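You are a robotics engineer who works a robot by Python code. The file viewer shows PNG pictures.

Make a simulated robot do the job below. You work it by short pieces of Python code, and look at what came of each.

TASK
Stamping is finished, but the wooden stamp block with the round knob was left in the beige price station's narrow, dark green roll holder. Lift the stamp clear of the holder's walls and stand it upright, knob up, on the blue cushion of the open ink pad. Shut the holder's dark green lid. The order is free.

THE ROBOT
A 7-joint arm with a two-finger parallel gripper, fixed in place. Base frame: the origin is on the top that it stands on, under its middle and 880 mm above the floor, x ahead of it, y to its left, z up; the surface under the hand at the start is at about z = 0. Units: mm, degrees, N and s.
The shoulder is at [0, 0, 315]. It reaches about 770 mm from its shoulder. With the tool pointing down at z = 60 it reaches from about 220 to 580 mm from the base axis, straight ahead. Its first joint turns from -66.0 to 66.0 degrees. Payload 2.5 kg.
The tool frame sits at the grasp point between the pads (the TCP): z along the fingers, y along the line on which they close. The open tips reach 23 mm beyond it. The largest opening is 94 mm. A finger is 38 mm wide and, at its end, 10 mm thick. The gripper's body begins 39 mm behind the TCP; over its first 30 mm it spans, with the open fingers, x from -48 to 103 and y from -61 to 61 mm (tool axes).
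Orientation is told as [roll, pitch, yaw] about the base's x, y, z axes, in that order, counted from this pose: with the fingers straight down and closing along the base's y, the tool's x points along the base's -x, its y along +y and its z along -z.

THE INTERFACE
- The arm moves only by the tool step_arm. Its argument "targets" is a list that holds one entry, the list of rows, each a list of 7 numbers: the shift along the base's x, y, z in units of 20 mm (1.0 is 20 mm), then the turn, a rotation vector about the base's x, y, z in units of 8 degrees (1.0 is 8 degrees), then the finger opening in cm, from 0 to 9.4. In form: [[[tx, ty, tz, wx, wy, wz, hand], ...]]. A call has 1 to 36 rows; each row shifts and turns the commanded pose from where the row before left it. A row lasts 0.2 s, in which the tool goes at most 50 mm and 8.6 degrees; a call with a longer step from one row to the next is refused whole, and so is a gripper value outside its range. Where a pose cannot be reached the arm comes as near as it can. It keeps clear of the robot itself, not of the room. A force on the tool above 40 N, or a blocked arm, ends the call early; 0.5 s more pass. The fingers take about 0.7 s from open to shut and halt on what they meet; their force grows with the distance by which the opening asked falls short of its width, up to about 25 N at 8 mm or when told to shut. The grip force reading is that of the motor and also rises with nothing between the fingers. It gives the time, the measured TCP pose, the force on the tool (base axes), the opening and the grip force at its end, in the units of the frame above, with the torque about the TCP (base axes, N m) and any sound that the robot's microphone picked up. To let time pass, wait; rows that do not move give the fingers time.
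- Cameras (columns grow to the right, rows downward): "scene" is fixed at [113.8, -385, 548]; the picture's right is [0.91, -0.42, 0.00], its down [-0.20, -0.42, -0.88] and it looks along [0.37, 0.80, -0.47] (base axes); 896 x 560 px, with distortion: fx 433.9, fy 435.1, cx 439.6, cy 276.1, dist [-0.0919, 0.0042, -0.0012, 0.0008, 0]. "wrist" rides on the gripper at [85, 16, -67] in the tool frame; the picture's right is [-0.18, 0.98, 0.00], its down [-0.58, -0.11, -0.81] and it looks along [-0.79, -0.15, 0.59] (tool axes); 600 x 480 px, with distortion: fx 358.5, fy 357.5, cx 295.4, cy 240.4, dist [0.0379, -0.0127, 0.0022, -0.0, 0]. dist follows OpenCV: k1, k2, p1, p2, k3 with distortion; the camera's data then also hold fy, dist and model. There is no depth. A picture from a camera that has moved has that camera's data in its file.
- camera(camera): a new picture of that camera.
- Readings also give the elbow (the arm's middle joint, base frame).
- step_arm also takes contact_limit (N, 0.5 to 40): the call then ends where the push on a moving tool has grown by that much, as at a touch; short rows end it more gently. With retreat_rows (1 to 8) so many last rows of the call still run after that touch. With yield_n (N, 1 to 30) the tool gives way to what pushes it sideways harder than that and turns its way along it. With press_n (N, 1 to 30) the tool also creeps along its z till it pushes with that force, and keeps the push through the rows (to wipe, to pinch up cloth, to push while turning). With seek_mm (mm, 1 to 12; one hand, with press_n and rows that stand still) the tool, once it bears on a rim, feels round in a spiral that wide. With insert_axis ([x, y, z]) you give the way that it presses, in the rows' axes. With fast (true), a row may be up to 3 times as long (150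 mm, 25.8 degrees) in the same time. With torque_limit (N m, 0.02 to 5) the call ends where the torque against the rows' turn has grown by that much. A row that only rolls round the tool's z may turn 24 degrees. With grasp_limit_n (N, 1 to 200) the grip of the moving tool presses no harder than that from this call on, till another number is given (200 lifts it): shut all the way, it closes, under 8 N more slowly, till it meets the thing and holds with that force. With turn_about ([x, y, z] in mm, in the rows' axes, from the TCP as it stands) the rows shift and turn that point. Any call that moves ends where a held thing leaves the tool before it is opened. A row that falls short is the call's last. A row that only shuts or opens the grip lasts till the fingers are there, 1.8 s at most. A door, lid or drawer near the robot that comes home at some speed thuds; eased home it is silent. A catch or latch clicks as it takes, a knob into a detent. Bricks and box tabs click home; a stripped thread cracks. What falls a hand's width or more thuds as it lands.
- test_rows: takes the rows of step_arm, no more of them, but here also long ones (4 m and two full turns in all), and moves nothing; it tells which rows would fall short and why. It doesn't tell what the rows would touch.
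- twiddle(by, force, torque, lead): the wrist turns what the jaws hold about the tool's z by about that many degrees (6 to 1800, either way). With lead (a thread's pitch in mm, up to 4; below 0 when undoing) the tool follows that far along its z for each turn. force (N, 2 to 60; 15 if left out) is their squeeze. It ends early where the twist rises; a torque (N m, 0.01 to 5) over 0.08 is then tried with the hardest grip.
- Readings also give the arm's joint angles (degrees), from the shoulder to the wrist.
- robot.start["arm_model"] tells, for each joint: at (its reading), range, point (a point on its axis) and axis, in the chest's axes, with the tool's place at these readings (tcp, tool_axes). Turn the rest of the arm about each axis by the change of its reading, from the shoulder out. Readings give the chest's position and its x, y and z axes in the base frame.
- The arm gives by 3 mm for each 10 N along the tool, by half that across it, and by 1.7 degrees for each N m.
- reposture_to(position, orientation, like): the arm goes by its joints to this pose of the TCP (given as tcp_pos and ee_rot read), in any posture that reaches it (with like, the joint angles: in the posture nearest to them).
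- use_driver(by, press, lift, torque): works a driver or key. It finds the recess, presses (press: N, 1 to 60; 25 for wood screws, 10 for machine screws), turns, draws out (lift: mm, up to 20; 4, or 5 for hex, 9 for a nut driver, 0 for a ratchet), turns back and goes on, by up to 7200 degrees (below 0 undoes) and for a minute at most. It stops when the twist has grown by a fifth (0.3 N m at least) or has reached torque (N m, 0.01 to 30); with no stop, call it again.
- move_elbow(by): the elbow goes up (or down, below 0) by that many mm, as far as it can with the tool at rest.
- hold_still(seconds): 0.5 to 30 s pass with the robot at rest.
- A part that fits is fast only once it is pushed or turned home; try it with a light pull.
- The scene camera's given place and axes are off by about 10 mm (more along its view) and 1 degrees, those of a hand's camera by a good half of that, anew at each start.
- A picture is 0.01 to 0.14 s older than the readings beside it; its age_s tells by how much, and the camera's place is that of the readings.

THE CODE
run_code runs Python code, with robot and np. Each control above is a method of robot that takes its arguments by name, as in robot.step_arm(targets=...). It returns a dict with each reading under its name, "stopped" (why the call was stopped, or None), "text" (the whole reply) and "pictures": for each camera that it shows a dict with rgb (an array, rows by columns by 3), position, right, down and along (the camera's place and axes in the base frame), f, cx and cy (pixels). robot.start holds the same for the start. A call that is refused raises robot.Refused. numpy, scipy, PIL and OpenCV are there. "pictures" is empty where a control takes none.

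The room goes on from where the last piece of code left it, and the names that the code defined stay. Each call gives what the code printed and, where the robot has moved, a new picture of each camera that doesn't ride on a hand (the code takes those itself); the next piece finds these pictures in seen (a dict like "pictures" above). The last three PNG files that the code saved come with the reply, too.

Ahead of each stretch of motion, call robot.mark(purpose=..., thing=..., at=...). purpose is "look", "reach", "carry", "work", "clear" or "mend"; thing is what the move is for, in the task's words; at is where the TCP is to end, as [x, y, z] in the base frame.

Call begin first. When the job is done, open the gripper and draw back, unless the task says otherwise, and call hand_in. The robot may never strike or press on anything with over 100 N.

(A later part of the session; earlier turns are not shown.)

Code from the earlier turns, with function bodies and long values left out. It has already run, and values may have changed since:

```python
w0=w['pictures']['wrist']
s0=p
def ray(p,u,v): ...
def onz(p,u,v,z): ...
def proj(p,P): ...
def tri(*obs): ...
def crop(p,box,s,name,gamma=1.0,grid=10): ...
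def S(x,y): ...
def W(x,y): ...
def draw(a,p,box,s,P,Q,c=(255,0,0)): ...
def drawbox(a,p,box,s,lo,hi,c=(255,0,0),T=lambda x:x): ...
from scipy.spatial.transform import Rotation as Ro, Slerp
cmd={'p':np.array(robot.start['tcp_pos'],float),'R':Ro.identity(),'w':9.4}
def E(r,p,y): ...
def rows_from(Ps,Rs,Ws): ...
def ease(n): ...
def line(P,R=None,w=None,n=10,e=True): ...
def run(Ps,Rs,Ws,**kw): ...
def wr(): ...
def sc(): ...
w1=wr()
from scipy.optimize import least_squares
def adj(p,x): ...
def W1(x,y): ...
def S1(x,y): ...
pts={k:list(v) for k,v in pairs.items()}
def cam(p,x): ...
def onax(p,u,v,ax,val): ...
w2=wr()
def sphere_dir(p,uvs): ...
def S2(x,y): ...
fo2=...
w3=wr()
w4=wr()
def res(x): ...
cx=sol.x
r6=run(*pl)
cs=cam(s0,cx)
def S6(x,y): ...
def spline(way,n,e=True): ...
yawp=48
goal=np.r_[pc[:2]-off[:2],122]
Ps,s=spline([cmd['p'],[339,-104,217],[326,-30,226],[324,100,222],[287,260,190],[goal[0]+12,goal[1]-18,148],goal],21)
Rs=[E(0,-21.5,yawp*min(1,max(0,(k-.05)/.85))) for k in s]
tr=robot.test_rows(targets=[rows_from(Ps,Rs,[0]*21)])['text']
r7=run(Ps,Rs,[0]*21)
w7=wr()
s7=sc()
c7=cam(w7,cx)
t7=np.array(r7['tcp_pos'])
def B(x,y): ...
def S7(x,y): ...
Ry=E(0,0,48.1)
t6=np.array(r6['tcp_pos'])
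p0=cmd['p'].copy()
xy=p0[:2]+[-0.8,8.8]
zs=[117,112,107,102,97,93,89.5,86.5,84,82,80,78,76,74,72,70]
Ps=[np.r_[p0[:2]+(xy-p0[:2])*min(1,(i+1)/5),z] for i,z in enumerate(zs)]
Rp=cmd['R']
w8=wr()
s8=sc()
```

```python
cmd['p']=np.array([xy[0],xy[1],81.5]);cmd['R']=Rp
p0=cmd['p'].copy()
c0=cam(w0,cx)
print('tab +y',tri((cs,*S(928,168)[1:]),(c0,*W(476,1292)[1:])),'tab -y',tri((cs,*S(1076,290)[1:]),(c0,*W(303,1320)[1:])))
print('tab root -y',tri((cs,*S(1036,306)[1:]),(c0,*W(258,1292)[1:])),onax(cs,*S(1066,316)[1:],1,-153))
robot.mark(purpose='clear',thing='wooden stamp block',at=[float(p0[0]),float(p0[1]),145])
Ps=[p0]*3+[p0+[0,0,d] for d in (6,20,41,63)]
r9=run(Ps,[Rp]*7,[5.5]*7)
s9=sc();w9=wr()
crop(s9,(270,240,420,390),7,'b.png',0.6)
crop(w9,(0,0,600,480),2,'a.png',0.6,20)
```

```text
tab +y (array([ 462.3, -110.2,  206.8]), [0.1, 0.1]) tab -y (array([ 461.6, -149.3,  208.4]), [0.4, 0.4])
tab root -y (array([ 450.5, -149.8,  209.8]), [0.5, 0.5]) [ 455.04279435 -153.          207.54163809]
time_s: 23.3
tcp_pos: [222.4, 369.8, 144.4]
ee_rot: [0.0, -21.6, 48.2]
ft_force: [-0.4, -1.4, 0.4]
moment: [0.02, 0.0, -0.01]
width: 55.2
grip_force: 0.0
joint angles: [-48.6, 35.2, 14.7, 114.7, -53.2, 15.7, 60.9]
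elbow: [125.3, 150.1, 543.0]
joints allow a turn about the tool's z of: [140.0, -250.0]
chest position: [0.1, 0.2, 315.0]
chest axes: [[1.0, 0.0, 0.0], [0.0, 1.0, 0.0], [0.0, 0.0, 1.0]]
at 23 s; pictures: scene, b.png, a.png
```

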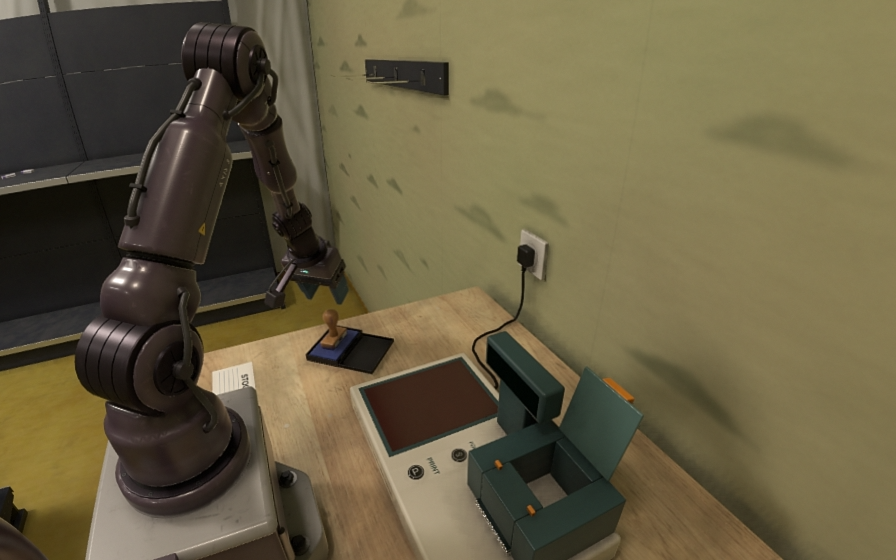

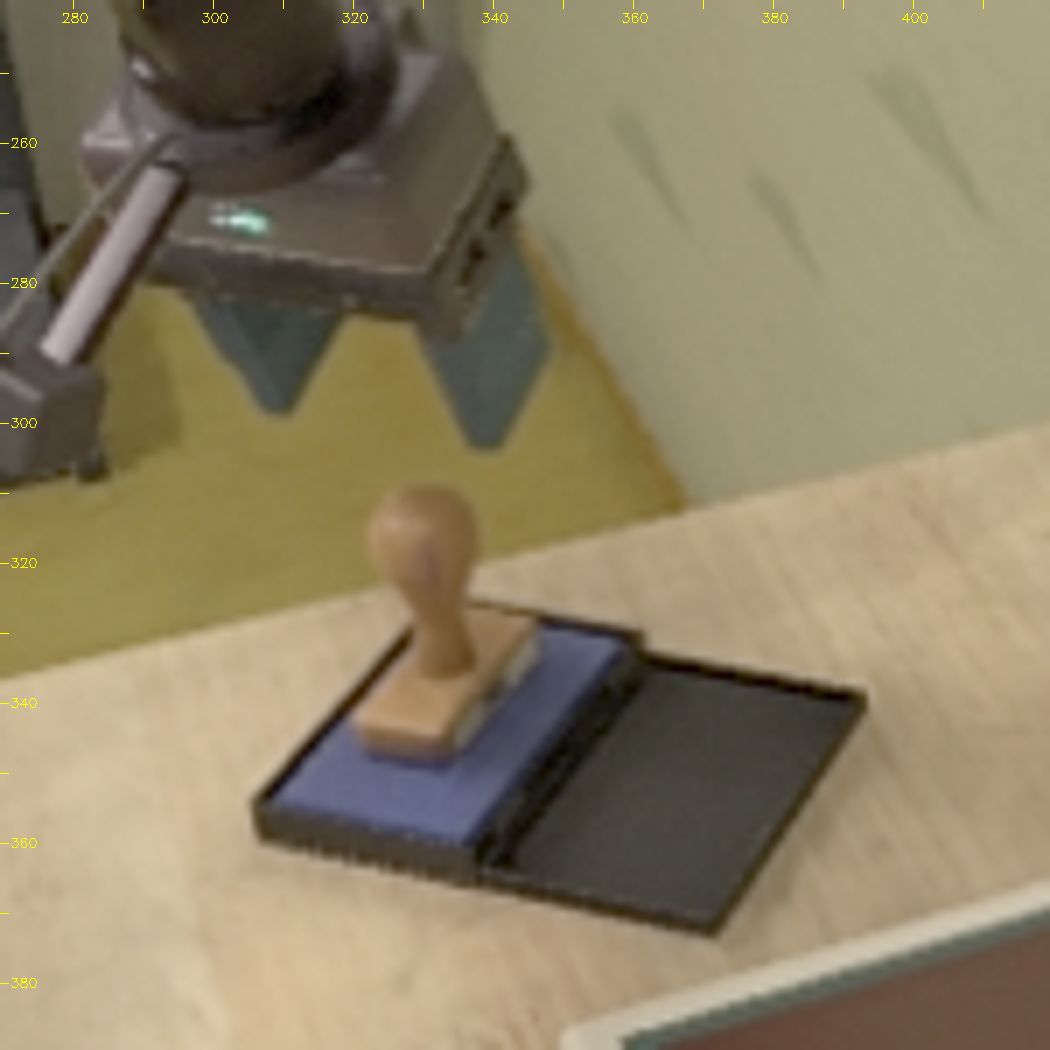

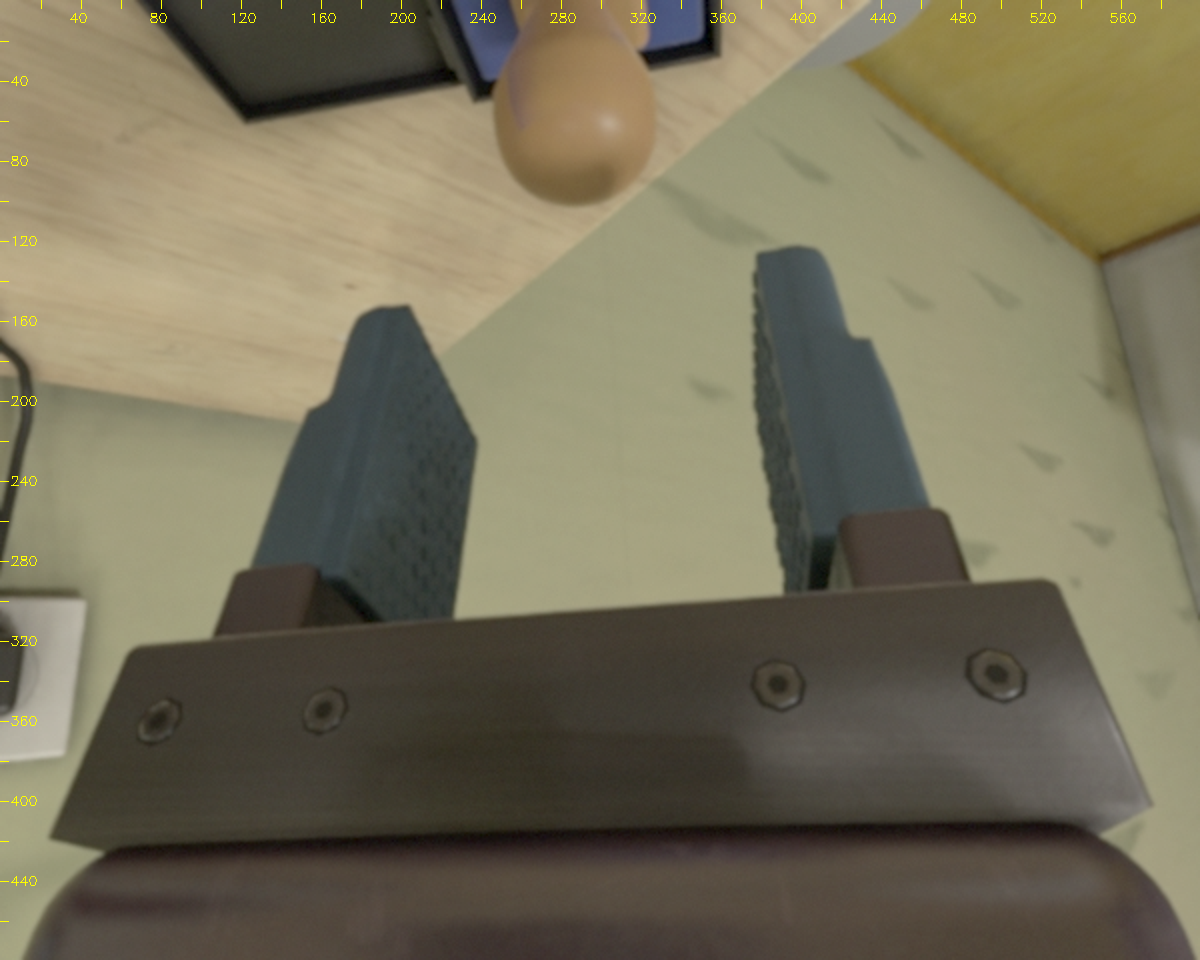

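```python
Rl=E(0,0,90)
Ps,s=spline([cmd['p'],[275,305,205],[385,110,268],[440,-75,270],[452,-131,250]],21)
sl=Slerp([0,1],Ro.concatenate([cmd['R'],Rl]))
Rs=[sl(k) for k in s];Ws=[5.5+(3.6-5.5)*min(1,k*2) for k in s]
Ws=[5.5]*3+[5.1,4.7,4.3,4.0]+[3.6]*14
tr=robot.test_rows(targets=[rows_from(Ps+[np.array(q) for q in [(452,-131,215),(400,-131,210),(350,-131,160),(338,-131,138)]],Rs+[Rl]*4,Ws+[3.6]*4)])['text'];print(tr)
assert 'every row' in tr
robot.mark(purpose='reach',thing="holder's dark green lid",at=[452,-131,217])
r10=run(Ps,Rs,Ws)
w10=wr();s10=sc()
crop(w10,(0,0,600,480),2,'a.png',0.6,20)
crop(s10,(540,280,720,490),6,'b.png',0.6)
```

```text
every row is in reach
time_s: 28.0
tcp_pos: [454.6, -130.7, 248.6]
ee_rot: [0.1, -0.1, 89.6]
ft_force: [0.2, -0.1, 0.5]
moment: [0.0, -0.01, -0.06]
width: 35.8
grip_force: 0.0
joint angles: [47.3, 45.1, 49.2, 83.8, -35.3, 67.6, -82.4]
elbow: [169.0, -150.7, 513.8]
joints allow a turn about the tool's z of: [310.0, -100.0]
chest position: [0.1, 0.2, 315.0]
chest axes: [[1.0, 0.0, 0.0], [0.0, 1.0, 0.0], [0.0, 0.0, 1.0]]
at 28 s; pictures: scene, a.png, b.png
```

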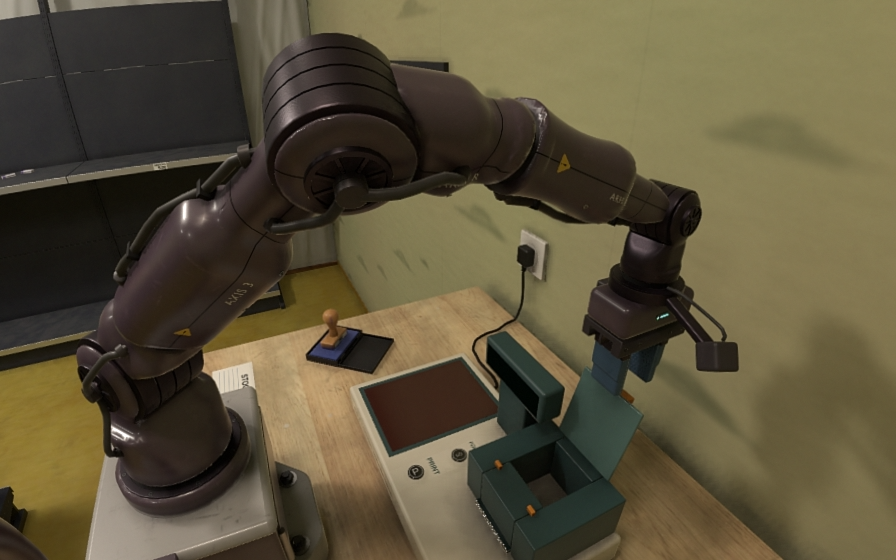

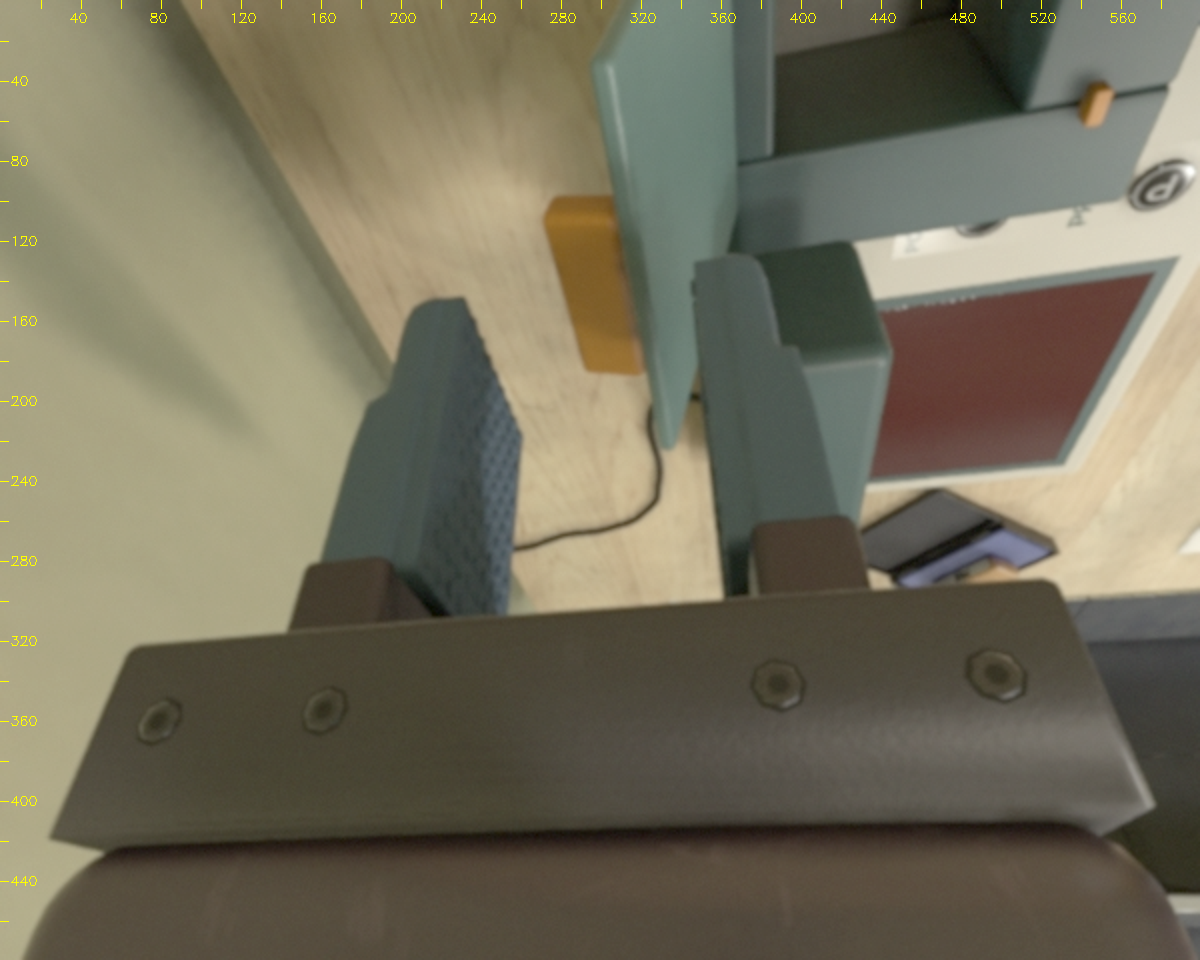

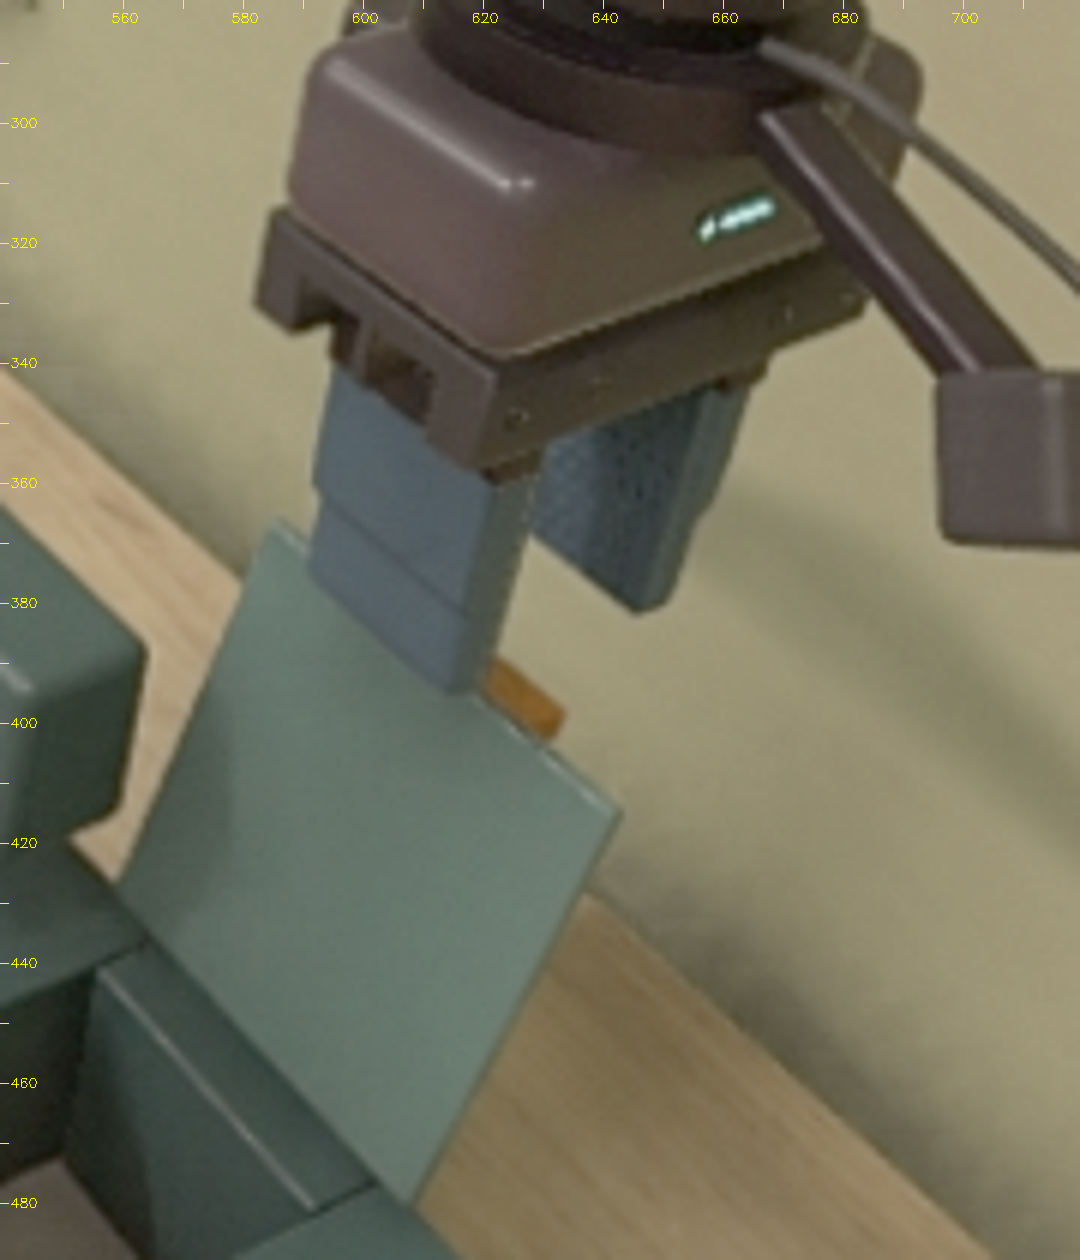

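```python
c10=cam(w10,cx)
print('lid top -y inner/outer',onax(c10,306,34,1,-175),onax(c10,296,33,1,-175))
print('lid top +y',onax(c10,334,224,1,-85))
print('tab -y',[onax(c10,*q,1,-150).round(1) for q in [(272,108),(277,98),(305,98),(307,107)]])
print('tab +y',[onax(c10,*q,1,-110).round(1) for q in [(293,185),(320,186)]])
print('lid low',onax(c10,368,103,1,-85))
print('well back +y',onax(c10,386,78,1,-96.2),'front',onax(c10,513,54,1,-96.2),'orange',onax(c10,547.5,51,1,-96.4),'seam',onax(c10,584,43,1,-96))
H=np.array([426.,116.])
def lidpt(th,r,n):
    t=np.radians(th);return H+r*np.array([-np.cos(t),np.sin(t)])+n*np.array([np.sin(t),np.cos(t)])
for q in [(98,-3),(98,0.5),(96,12),(88,12),(4,-3)]: print(q,lidpt(105,*q).round(1))
crop(w10,(250,0,600,240),4,'a.png',0.8)
```

```text
lid top -y inner/outer [ 440.90421013 -175.          218.29650354] [ 443.60136756 -175.          216.58920581]
lid top +y [442.83540847 -85.         212.26122727]
tab -y [array([ 456.9, -150. ,  210. ]), array([ 455.3, -150. ,  204.6]), array([ 445.4, -150. ,  207.6]), array([ 444.8, -150. ,  212.9])]
tab +y [array([ 457.7, -110. ,  207.7]), array([ 446. , -110. ,  210.5])]
lid low [416.68916849 -85.         121.8713228 ]
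well back +y [405.44669869 -96.2        117.13724421] front [337.22418699 -96.2        116.96120489] orange [321.47422036 -96.4        120.54049981] seam [303.21679727 -96.         118.74716015]
(98, -3) [448.5 211.4]
(98, 0.5) [451.8 210.5]
(96, 12) [462.4 205.6]
(88, 12) [460.4 197.9]
(4, -3) [424.1 120.6]
at 28 s; pictures: a.png
```

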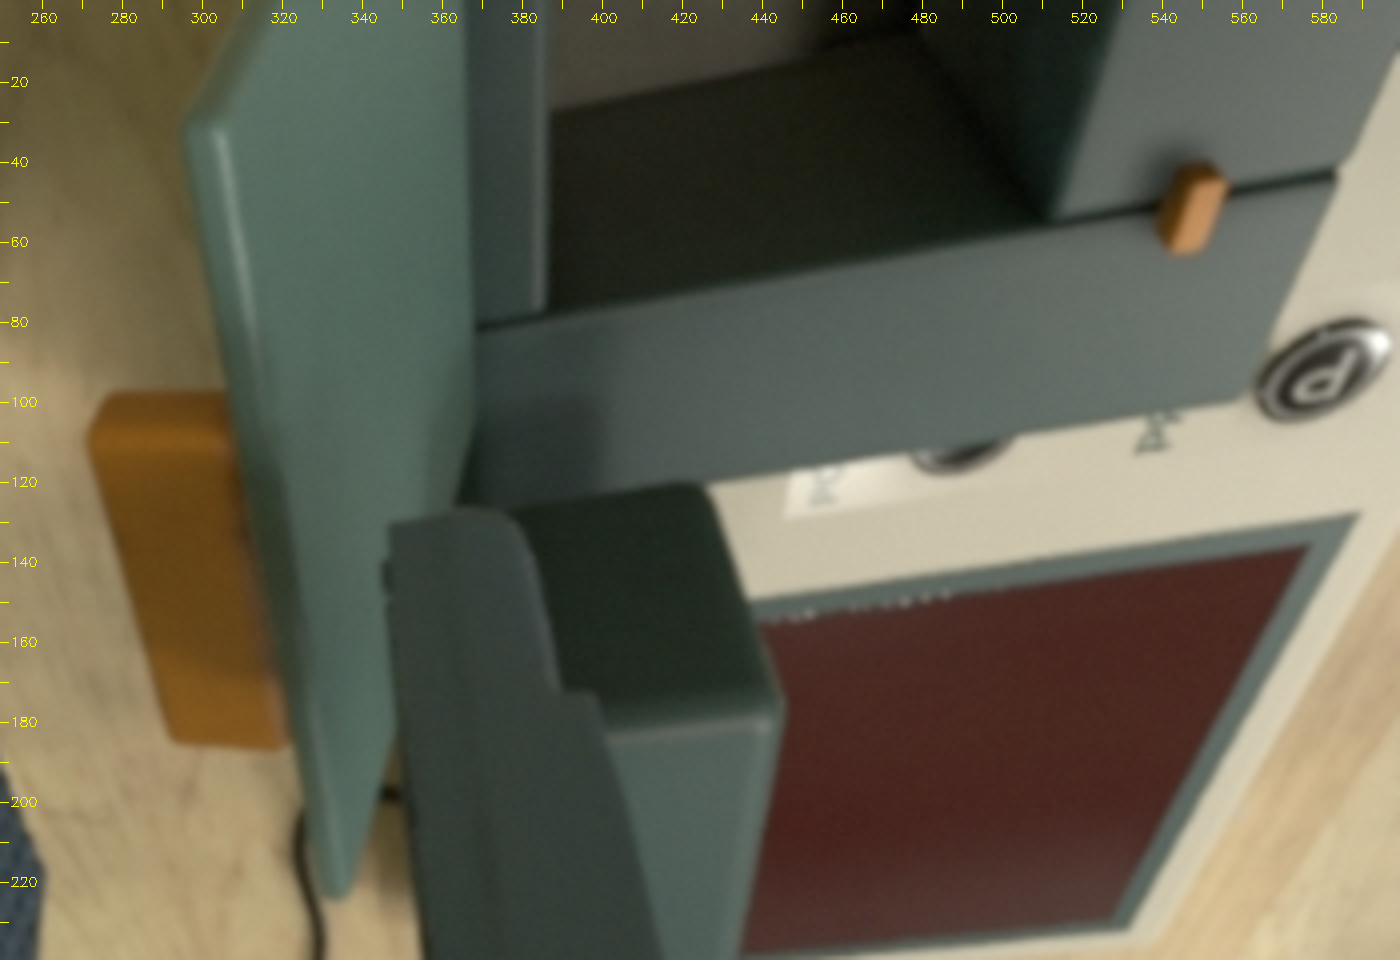

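```python
import copy
pts2={k:list(v) for k,v in pts.items()}
def W10(x,y): return (w10,250+x/4-.5,y/4-.5)
pts2['lid top -y'].append(W10(215,125));pts2['lid top +y'].append(W10(340,897))
pts2['well front +y'].append(W10(1050,222));pts2['orange'].append(W10(1192,208));pts2['seam front +y'].append(W10(1336,176))
pts2['top front +y corner'].append(W10(1240,400))
pts2['well back +y']=[S(608,548),W10(546,315)]
pts2['disp top front -y'].append(W10(768,722))
pts2['print']=[(s0,415.7,471.5),W10(1323,370)]
pts2['cush']=[(s0,*B(432,215)[1:]),(w7,371,57),(w8,364.5,117.5),(w9,352,20.5)]
pts2['padlid']=[(s0,*B(912,312)[1:]),(w7,134,94.5),(w8,110.5,149),(w9,122.5,61),(w10,470,244.5)]
pts2['tab -y']=[S(1076,290),W(303,1320),W10(88,435)]
pts2['tab +y']=[S(928,168),W(476,1292),W10(170,742)]
t10=np.array(r10['tcp_pos']);R10=E(*r10['ee_rot'])
def S10(x,y): return (s0,540+x/6-.5,280+y/6-.5)
fo3=fo2+[(S10(638,614),t10,R10,-1,-17.9),(S10(484,688),t10,R10,-1,17.9)]
n2=list(pts2);X0=np.array([tri(*pts2[k])[0] for k in n2])
views=[w0,w1,w2,w3,w4,w7,w8,w9,w10]
def camv(p,x):
    q=cam(p,x)
    for i,v in enumerate(views):
        if v is p: q['position']=q['position']+x[14+3*i:17+3*i]
    return q
def res2(x):
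    out=[x[:3]/7,x[3:6]/.7,x[6:9]/4,x[9:12]/.4,[(x[12]-18.5)/1,(x[13]-23)/.5],x[14:41]/1.2]
    X=x[41:].reshape(-1,3);cs_={id(p):camv(p,x) for p in views+[s0]}
    for k,P in zip(n2,X):
        for p,u,v in pts2[k]: out.append((proj(cs_[id(p)],P)[0]-[u,v])/(0.8 if (p is s0 or p is w0) else 1.5))
    for (p,u,v),t,R,sx,y in fo3: out.append((proj(cam(p,x),t+R.apply([sx*x[12],y,-x[13]]))[0]-[u,v])/2)
    return np.concatenate(out)
sol2=least_squares(res2,np.r_[cx[:14],np.zeros(27),X0.ravel()],loss='soft_l1',max_nfev=40)
x2=sol2.x;print(x2[:14].round(2));print(x2[14:41].reshape(-1,3).round(1));print(sol2.fun[-4:])
for k,P in zip(n2,x2[41:].reshape(-1,3)): print(k,P.round(1))
print(R10.inv().apply(w10['position']-t10))
```

```text
[ 3.75 -3.99 12.18 -0.05 -0.06  0.68  1.51  0.09 -4.87 -0.05 -0.54 -0.36
 17.93 22.98]
[[ 0.1  0.   0.1]
 [-1.2  0.6  0. ]
 [ 0.3  0.7  0.9]
 [-0.9  0.3 -0.4]
 [-0.5 -0.3  0.2]
 [-0.1 -0.1 -0.6]
 [ 0.   0.1  0.2]
 [-0.1 -0.5  0. ]
 [ 2.2 -0.4 -0.3]]
[-0.05670577  0.22332312  0.75631408 -0.75021912]
top front +y corner [303.2 -60.2 113. ]
seam front +y [302.3 -94.6 113.1]
bottom front +y [302.7 -61.   50.3]
well front +y [338.6 -96.1 114.5]
well back -y [ 406.5 -163.1  114.7]
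well front -y [ 338.8 -162.7  114.3]
seam back -y [ 421.1 -164.1  115.9]
top back -y [ 424.7 -198.5  113.4]
lid top +y [445.4 -84.8 211.5]
lid top -y [ 444.2 -174.4  212.9]
power [313.8 -15.2  51.4]
disp top front -y [390.1 -81.4 187.7]
disp top back -y [419.1 -82.6 187.3]
knob [ 373.2 -129.8  109.9]
screen top -y [386.8 -77.  180.8]
screen bot -y [387.6 -77.2 145.9]
plug [624.9 289.3 162.7]
scale corner [417.2 173.4  52.5]
orange [322.8 -96.7 118.1]
post front +y [393.2  12.5  53. ]
orange2 [ 322.8 -162.4  117.9]
top back +y [425.2 -61.1 113.8]
seam front -y [ 302.9 -162.8  113.7]
well back +y [407.5 -96.2 114.3]
print [248.7 -16.2  52. ]
cush [236.4 430.   13.4]
padlid [341.4 338.8   7.6]
tab -y [ 459.8 -149.5  208.6]
tab +y [ 460.4 -110.2  207.1]
[-85.90405788  17.51948691  68.5195623 ]
at 28 s; pictures: none, as the robot has not moved
```

```python
H=np.array([421.5,117.5]);wg=36
def lidpose(th,rho):
    tip=lidpt(th,rho,0.5);zt=tip[1]
    xr=max([tip[0]]+[q[0] for q in (lidpt(th,96,12.5),lidpt(th,89,12.5),lidpt(th,98,.5)) if q[1]>=zt])
    return np.array([xr-wg/2,-131,zt+23]),np.hypot(H[0]-(xr-wg),zt-H[1])
def rho_of(th):
    t=np.radians(th);return min(80,-wg*np.cos(t)+np.sqrt(92**2-(wg*np.sin(t))**2))
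ths=[98,90,82,74,66,58,51,44,38,33,29,26]
arc=[lidpose(t,rho_of(t)) for t in ths]
for t,a in zip(ths,arc): print(t,a[0].round(1),round(a[1],1))
Ps=[np.array(q,float) for q in [(450.5,-131,244),(449,-131,234),(448.5,-131,225),(446,-131,219.5),(439,-131,218)]]+[a[0] for a in arc]
n=len(Ps)
print(robot.test_rows(targets=[rows_from(Ps,[Rl]*n,[3.6]*n)])['text'])
robot.mark(purpose='work',thing="holder's dark green lid",at=[float(v) for v in Ps[-1]])
r11=run(Ps,[Rl]*n,[3.6]*n)
w11=wr();s11=sc()
crop(w11,(0,0,600,480),2,'a.png',0.6,20)
crop(s11,(460,360,660,560),6,'b.png',0.6)
```

```text
98 [ 429.2 -131.   219.7] 79.8
90 [ 416.  -131.   220.5] 83.4
82 [ 403.5 -131.   219.6] 86.9
74 [ 391. -131.  213.] 87.3
66 [ 378.7 -131.   205.8] 89.2
58 [ 368.  -131.   198.2] 91.8
51 [ 363.  -131.   191.3] 91.8
44 [ 358.8 -131.   184.4] 91.9
38 [ 355.8 -131.   178.4] 91.9
33 [ 353.7 -131.   173.4] 91.9
29 [ 352.3 -131.   169.5] 91.9
26 [ 351.3 -131.   166.5] 91.9
every row is in reach
time_s: 31.7
tcp_pos: [351.4, -130.4, 168.3]
ee_rot: [0.0, -0.1, 90.0]
ft_force: [-5.4, 0.6, 4.8]
moment: [0.03, -0.06, -0.04]
width: 36.7
grip_force: 1.8
joint angles: [51.4, 35.5, 38.0, 113.4, -32.2, 41.9, -83.9]
elbow: [133.1, -137.9, 548.1]
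joints allow a turn about the tool's z of: [330.0, -100.0]
chest position: [0.1, 0.2, 315.0]
chest axes: [[1.0, 0.0, 0.0], [0.0, 1.0, 0.0], [0.0, 0.0, 1.0]]
at 32 s; pictures: scene, a.png, b.png
```

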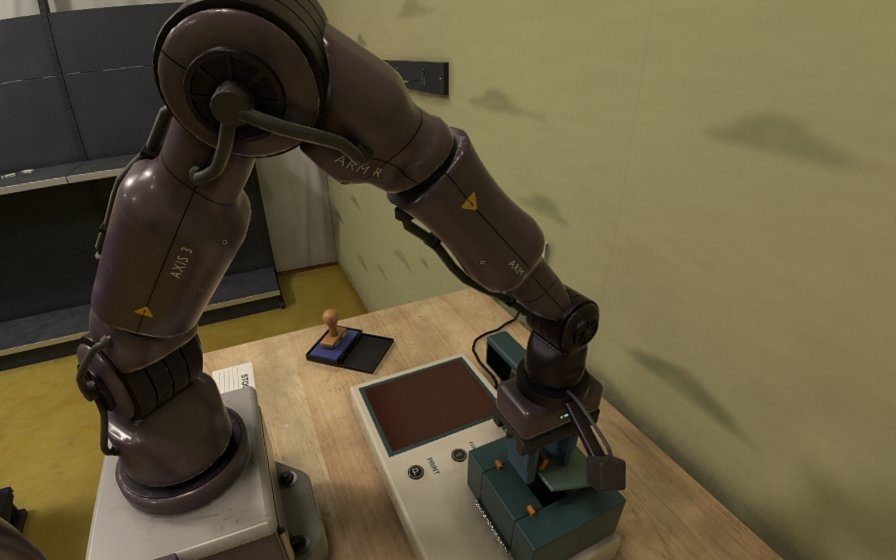

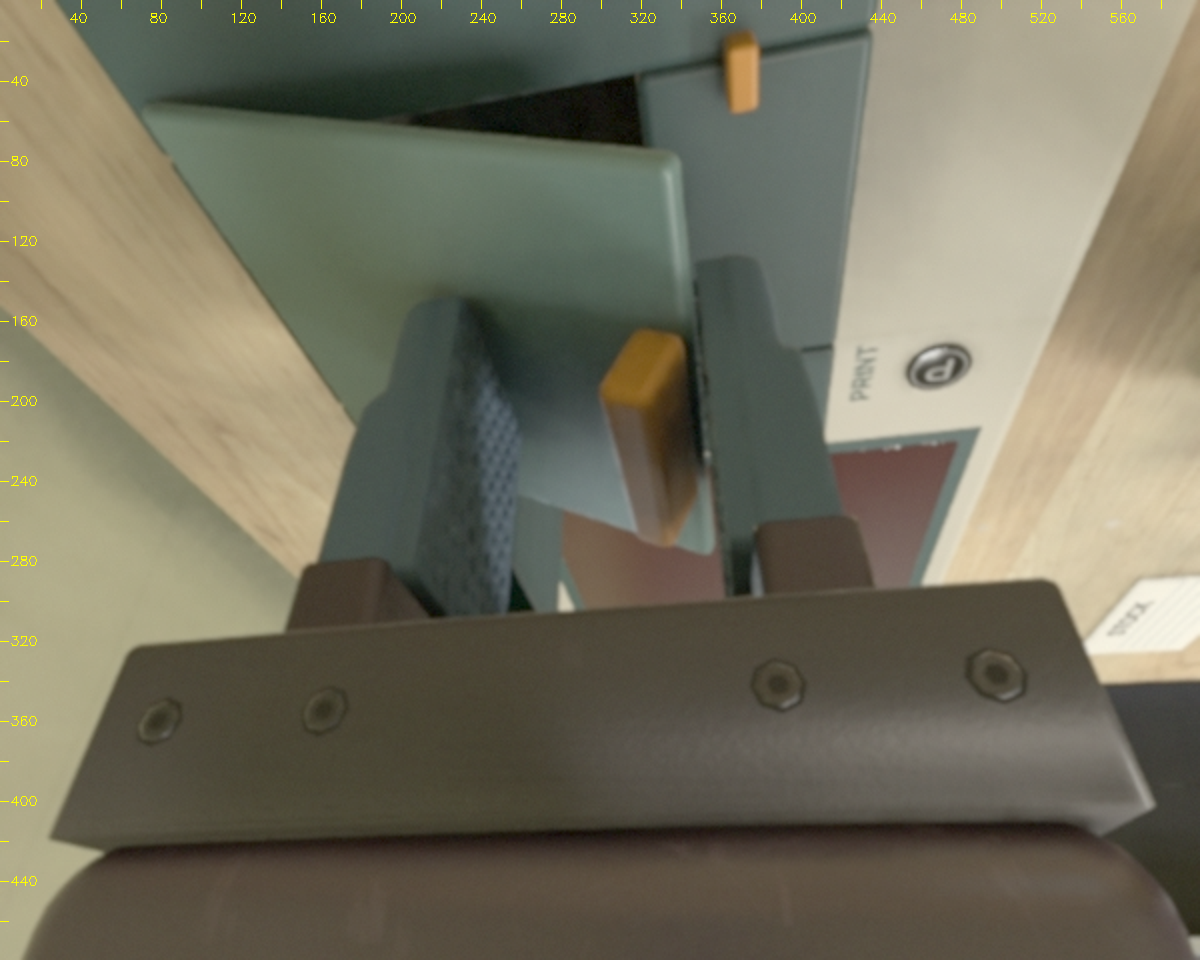

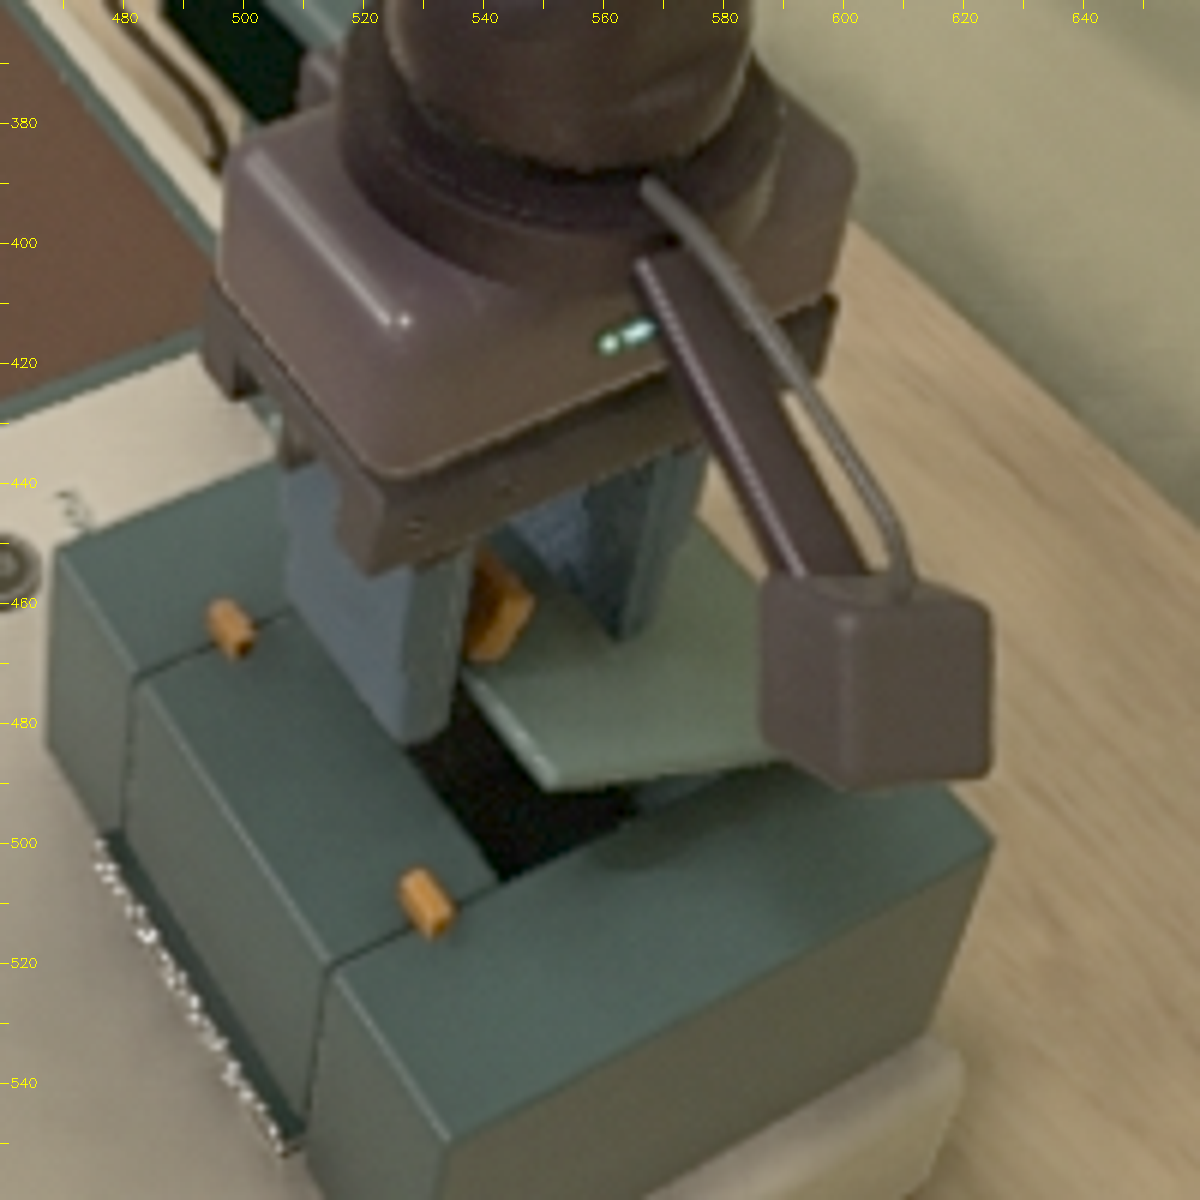

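```python
robot.mark(purpose='work',thing="holder's dark green lid",at=[336.5,-131,141])
Ps=[np.array([x,-131,z],float) for x,z in [(347.5,166),(343.5,163),(340,158.5),(338,153.5),(337,149.5)]]
r12=run(Ps,[Rl]*5,[3.6]*5)
if not r12['stopped'] and np.linalg.norm(r12['ft_force'])<6:
    Ps=[np.array([336.5,-131,z],float) for z in [147.5,145.5,144,142.5,141,139.5,138,136.5,135]]
    r12=run(Ps,[Rl]*9,[3.6]*9,contact_limit=10)
w12=wr();s12=sc()
crop(w12,(0,0,600,480),2,'a.png',0.6,20)
crop(s12,(460,360,660,560),6,'b.png',0.6)
```

```text
time_s: 33.2
tcp_pos: [337.3, -132.2, 149.8]
ee_rot: [0.1, -0.1, 90.1]
ft_force: [-0.1, -0.9, -0.9]
moment: [-0.01, 0.0, -0.02]
width: 35.9
grip_force: 0.0
joint angles: [51.3, 36.3, 36.0, 116.6, -34.2, 38.0, -82.8]
elbow: [134.5, -143.4, 544.9]
joints allow a turn about the tool's z of: [340.0, -100.0]
chest position: [0.1, 0.2, 315.0]
chest axes: [[1.0, 0.0, 0.0], [0.0, 1.0, 0.0], [0.0, 0.0, 1.0]]
time_s: 35.3
tcp_pos: [336.1, -129.2, 142.3]
ee_rot: [0.1, -0.1, 90.1]
ft_force: [-0.7, -0.1, 0.3]
moment: [-0.01, -0.03, 0.02]
width: 35.9
grip_force: 0.1
joint angles: [50.5, 37.1, 34.9, 117.0, -35.2, 36.7, -82.0]
elbow: [137.1, -143.3, 539.3]
joints allow a turn about the tool's z of: [340.0, -100.0]
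chest position: [0.1, 0.2, 315.0]
chest axes: [[1.0, 0.0, 0.0], [0.0, 1.0, 0.0], [0.0, 0.0, 1.0]]
heard: click
stopped in row 8: the force on the tool changed by as much as was asked; the commanded pose now lies on the row's line, as far along as the tool got
at 35 s; pictures: scene, a.png, b.png
```

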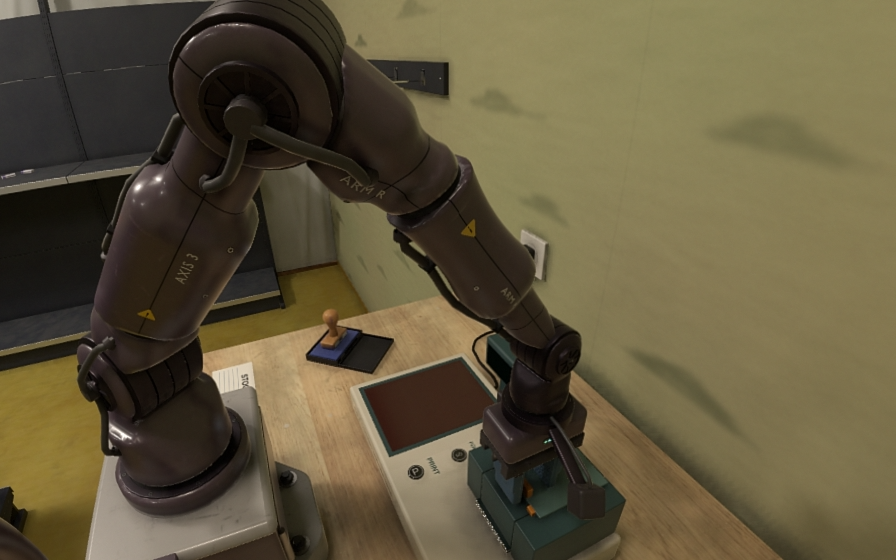

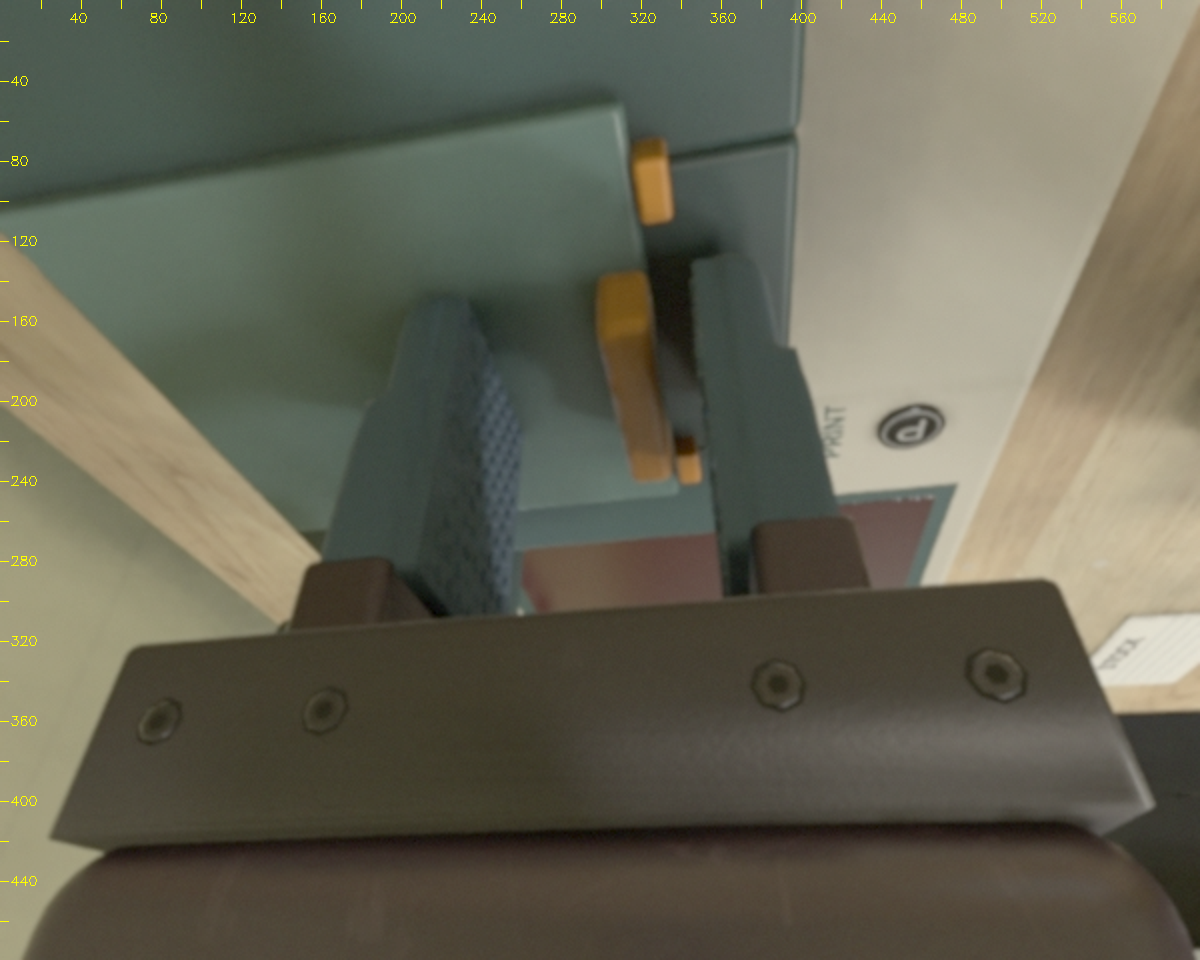

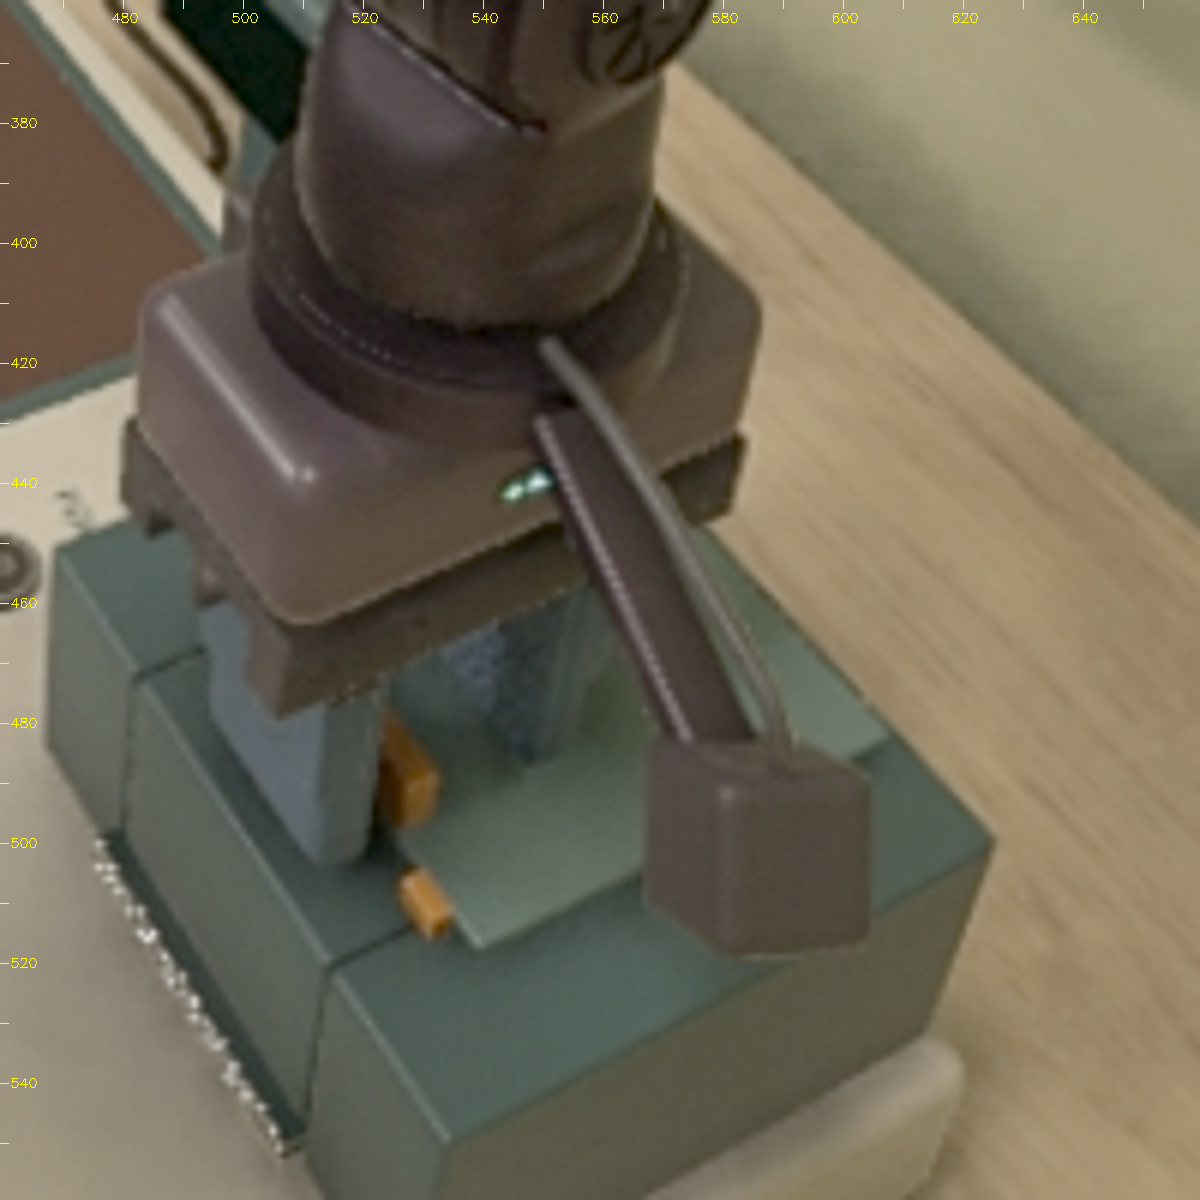

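```python
cmd['p']=np.array([336.5,-131,142.]);cmd['R']=Rl
robot.mark(purpose='clear',thing="holder's dark green lid",at=[330,-131,290])
Ps,Rs,Ws=line([330,-131,290],Rl,9.4,n=8)
r13=run(Ps,Rs,[3.6,3.6,5,6.5,8,9.4,9.4,9.4])
w13=wr();s13=sc()
crop(w13,(0,0,600,480),2,'a.png',0.6,20)
crop(s13,(455,360,655,560),6,'b.png',0.6)
crop(s13,(270,270,420,390),7,'c.png',0.6)
```

```text
time_s: 37.3
tcp_pos: [328.8, -129.1, 290.1]
ee_rot: [-0.2, -0.1, 90.1]
ft_force: [0.3, 0.0, -0.5]
moment: [-0.01, 0.03, -0.01]
width: 94.1
grip_force: 0.0
joint angles: [52.0, 13.8, 34.5, 111.8, -9.2, 56.9, -103.4]
elbow: [70.3, -64.6, 601.1]
joints allow a turn about the tool's z of: [280.0, -70.0]
chest position: [0.1, 0.2, 315.0]
chest axes: [[1.0, 0.0, 0.0], [0.0, 1.0, 0.0], [0.0, 0.0, 1.0]]
at 37 s; pictures: scene, a.png, b.png, c.png
```

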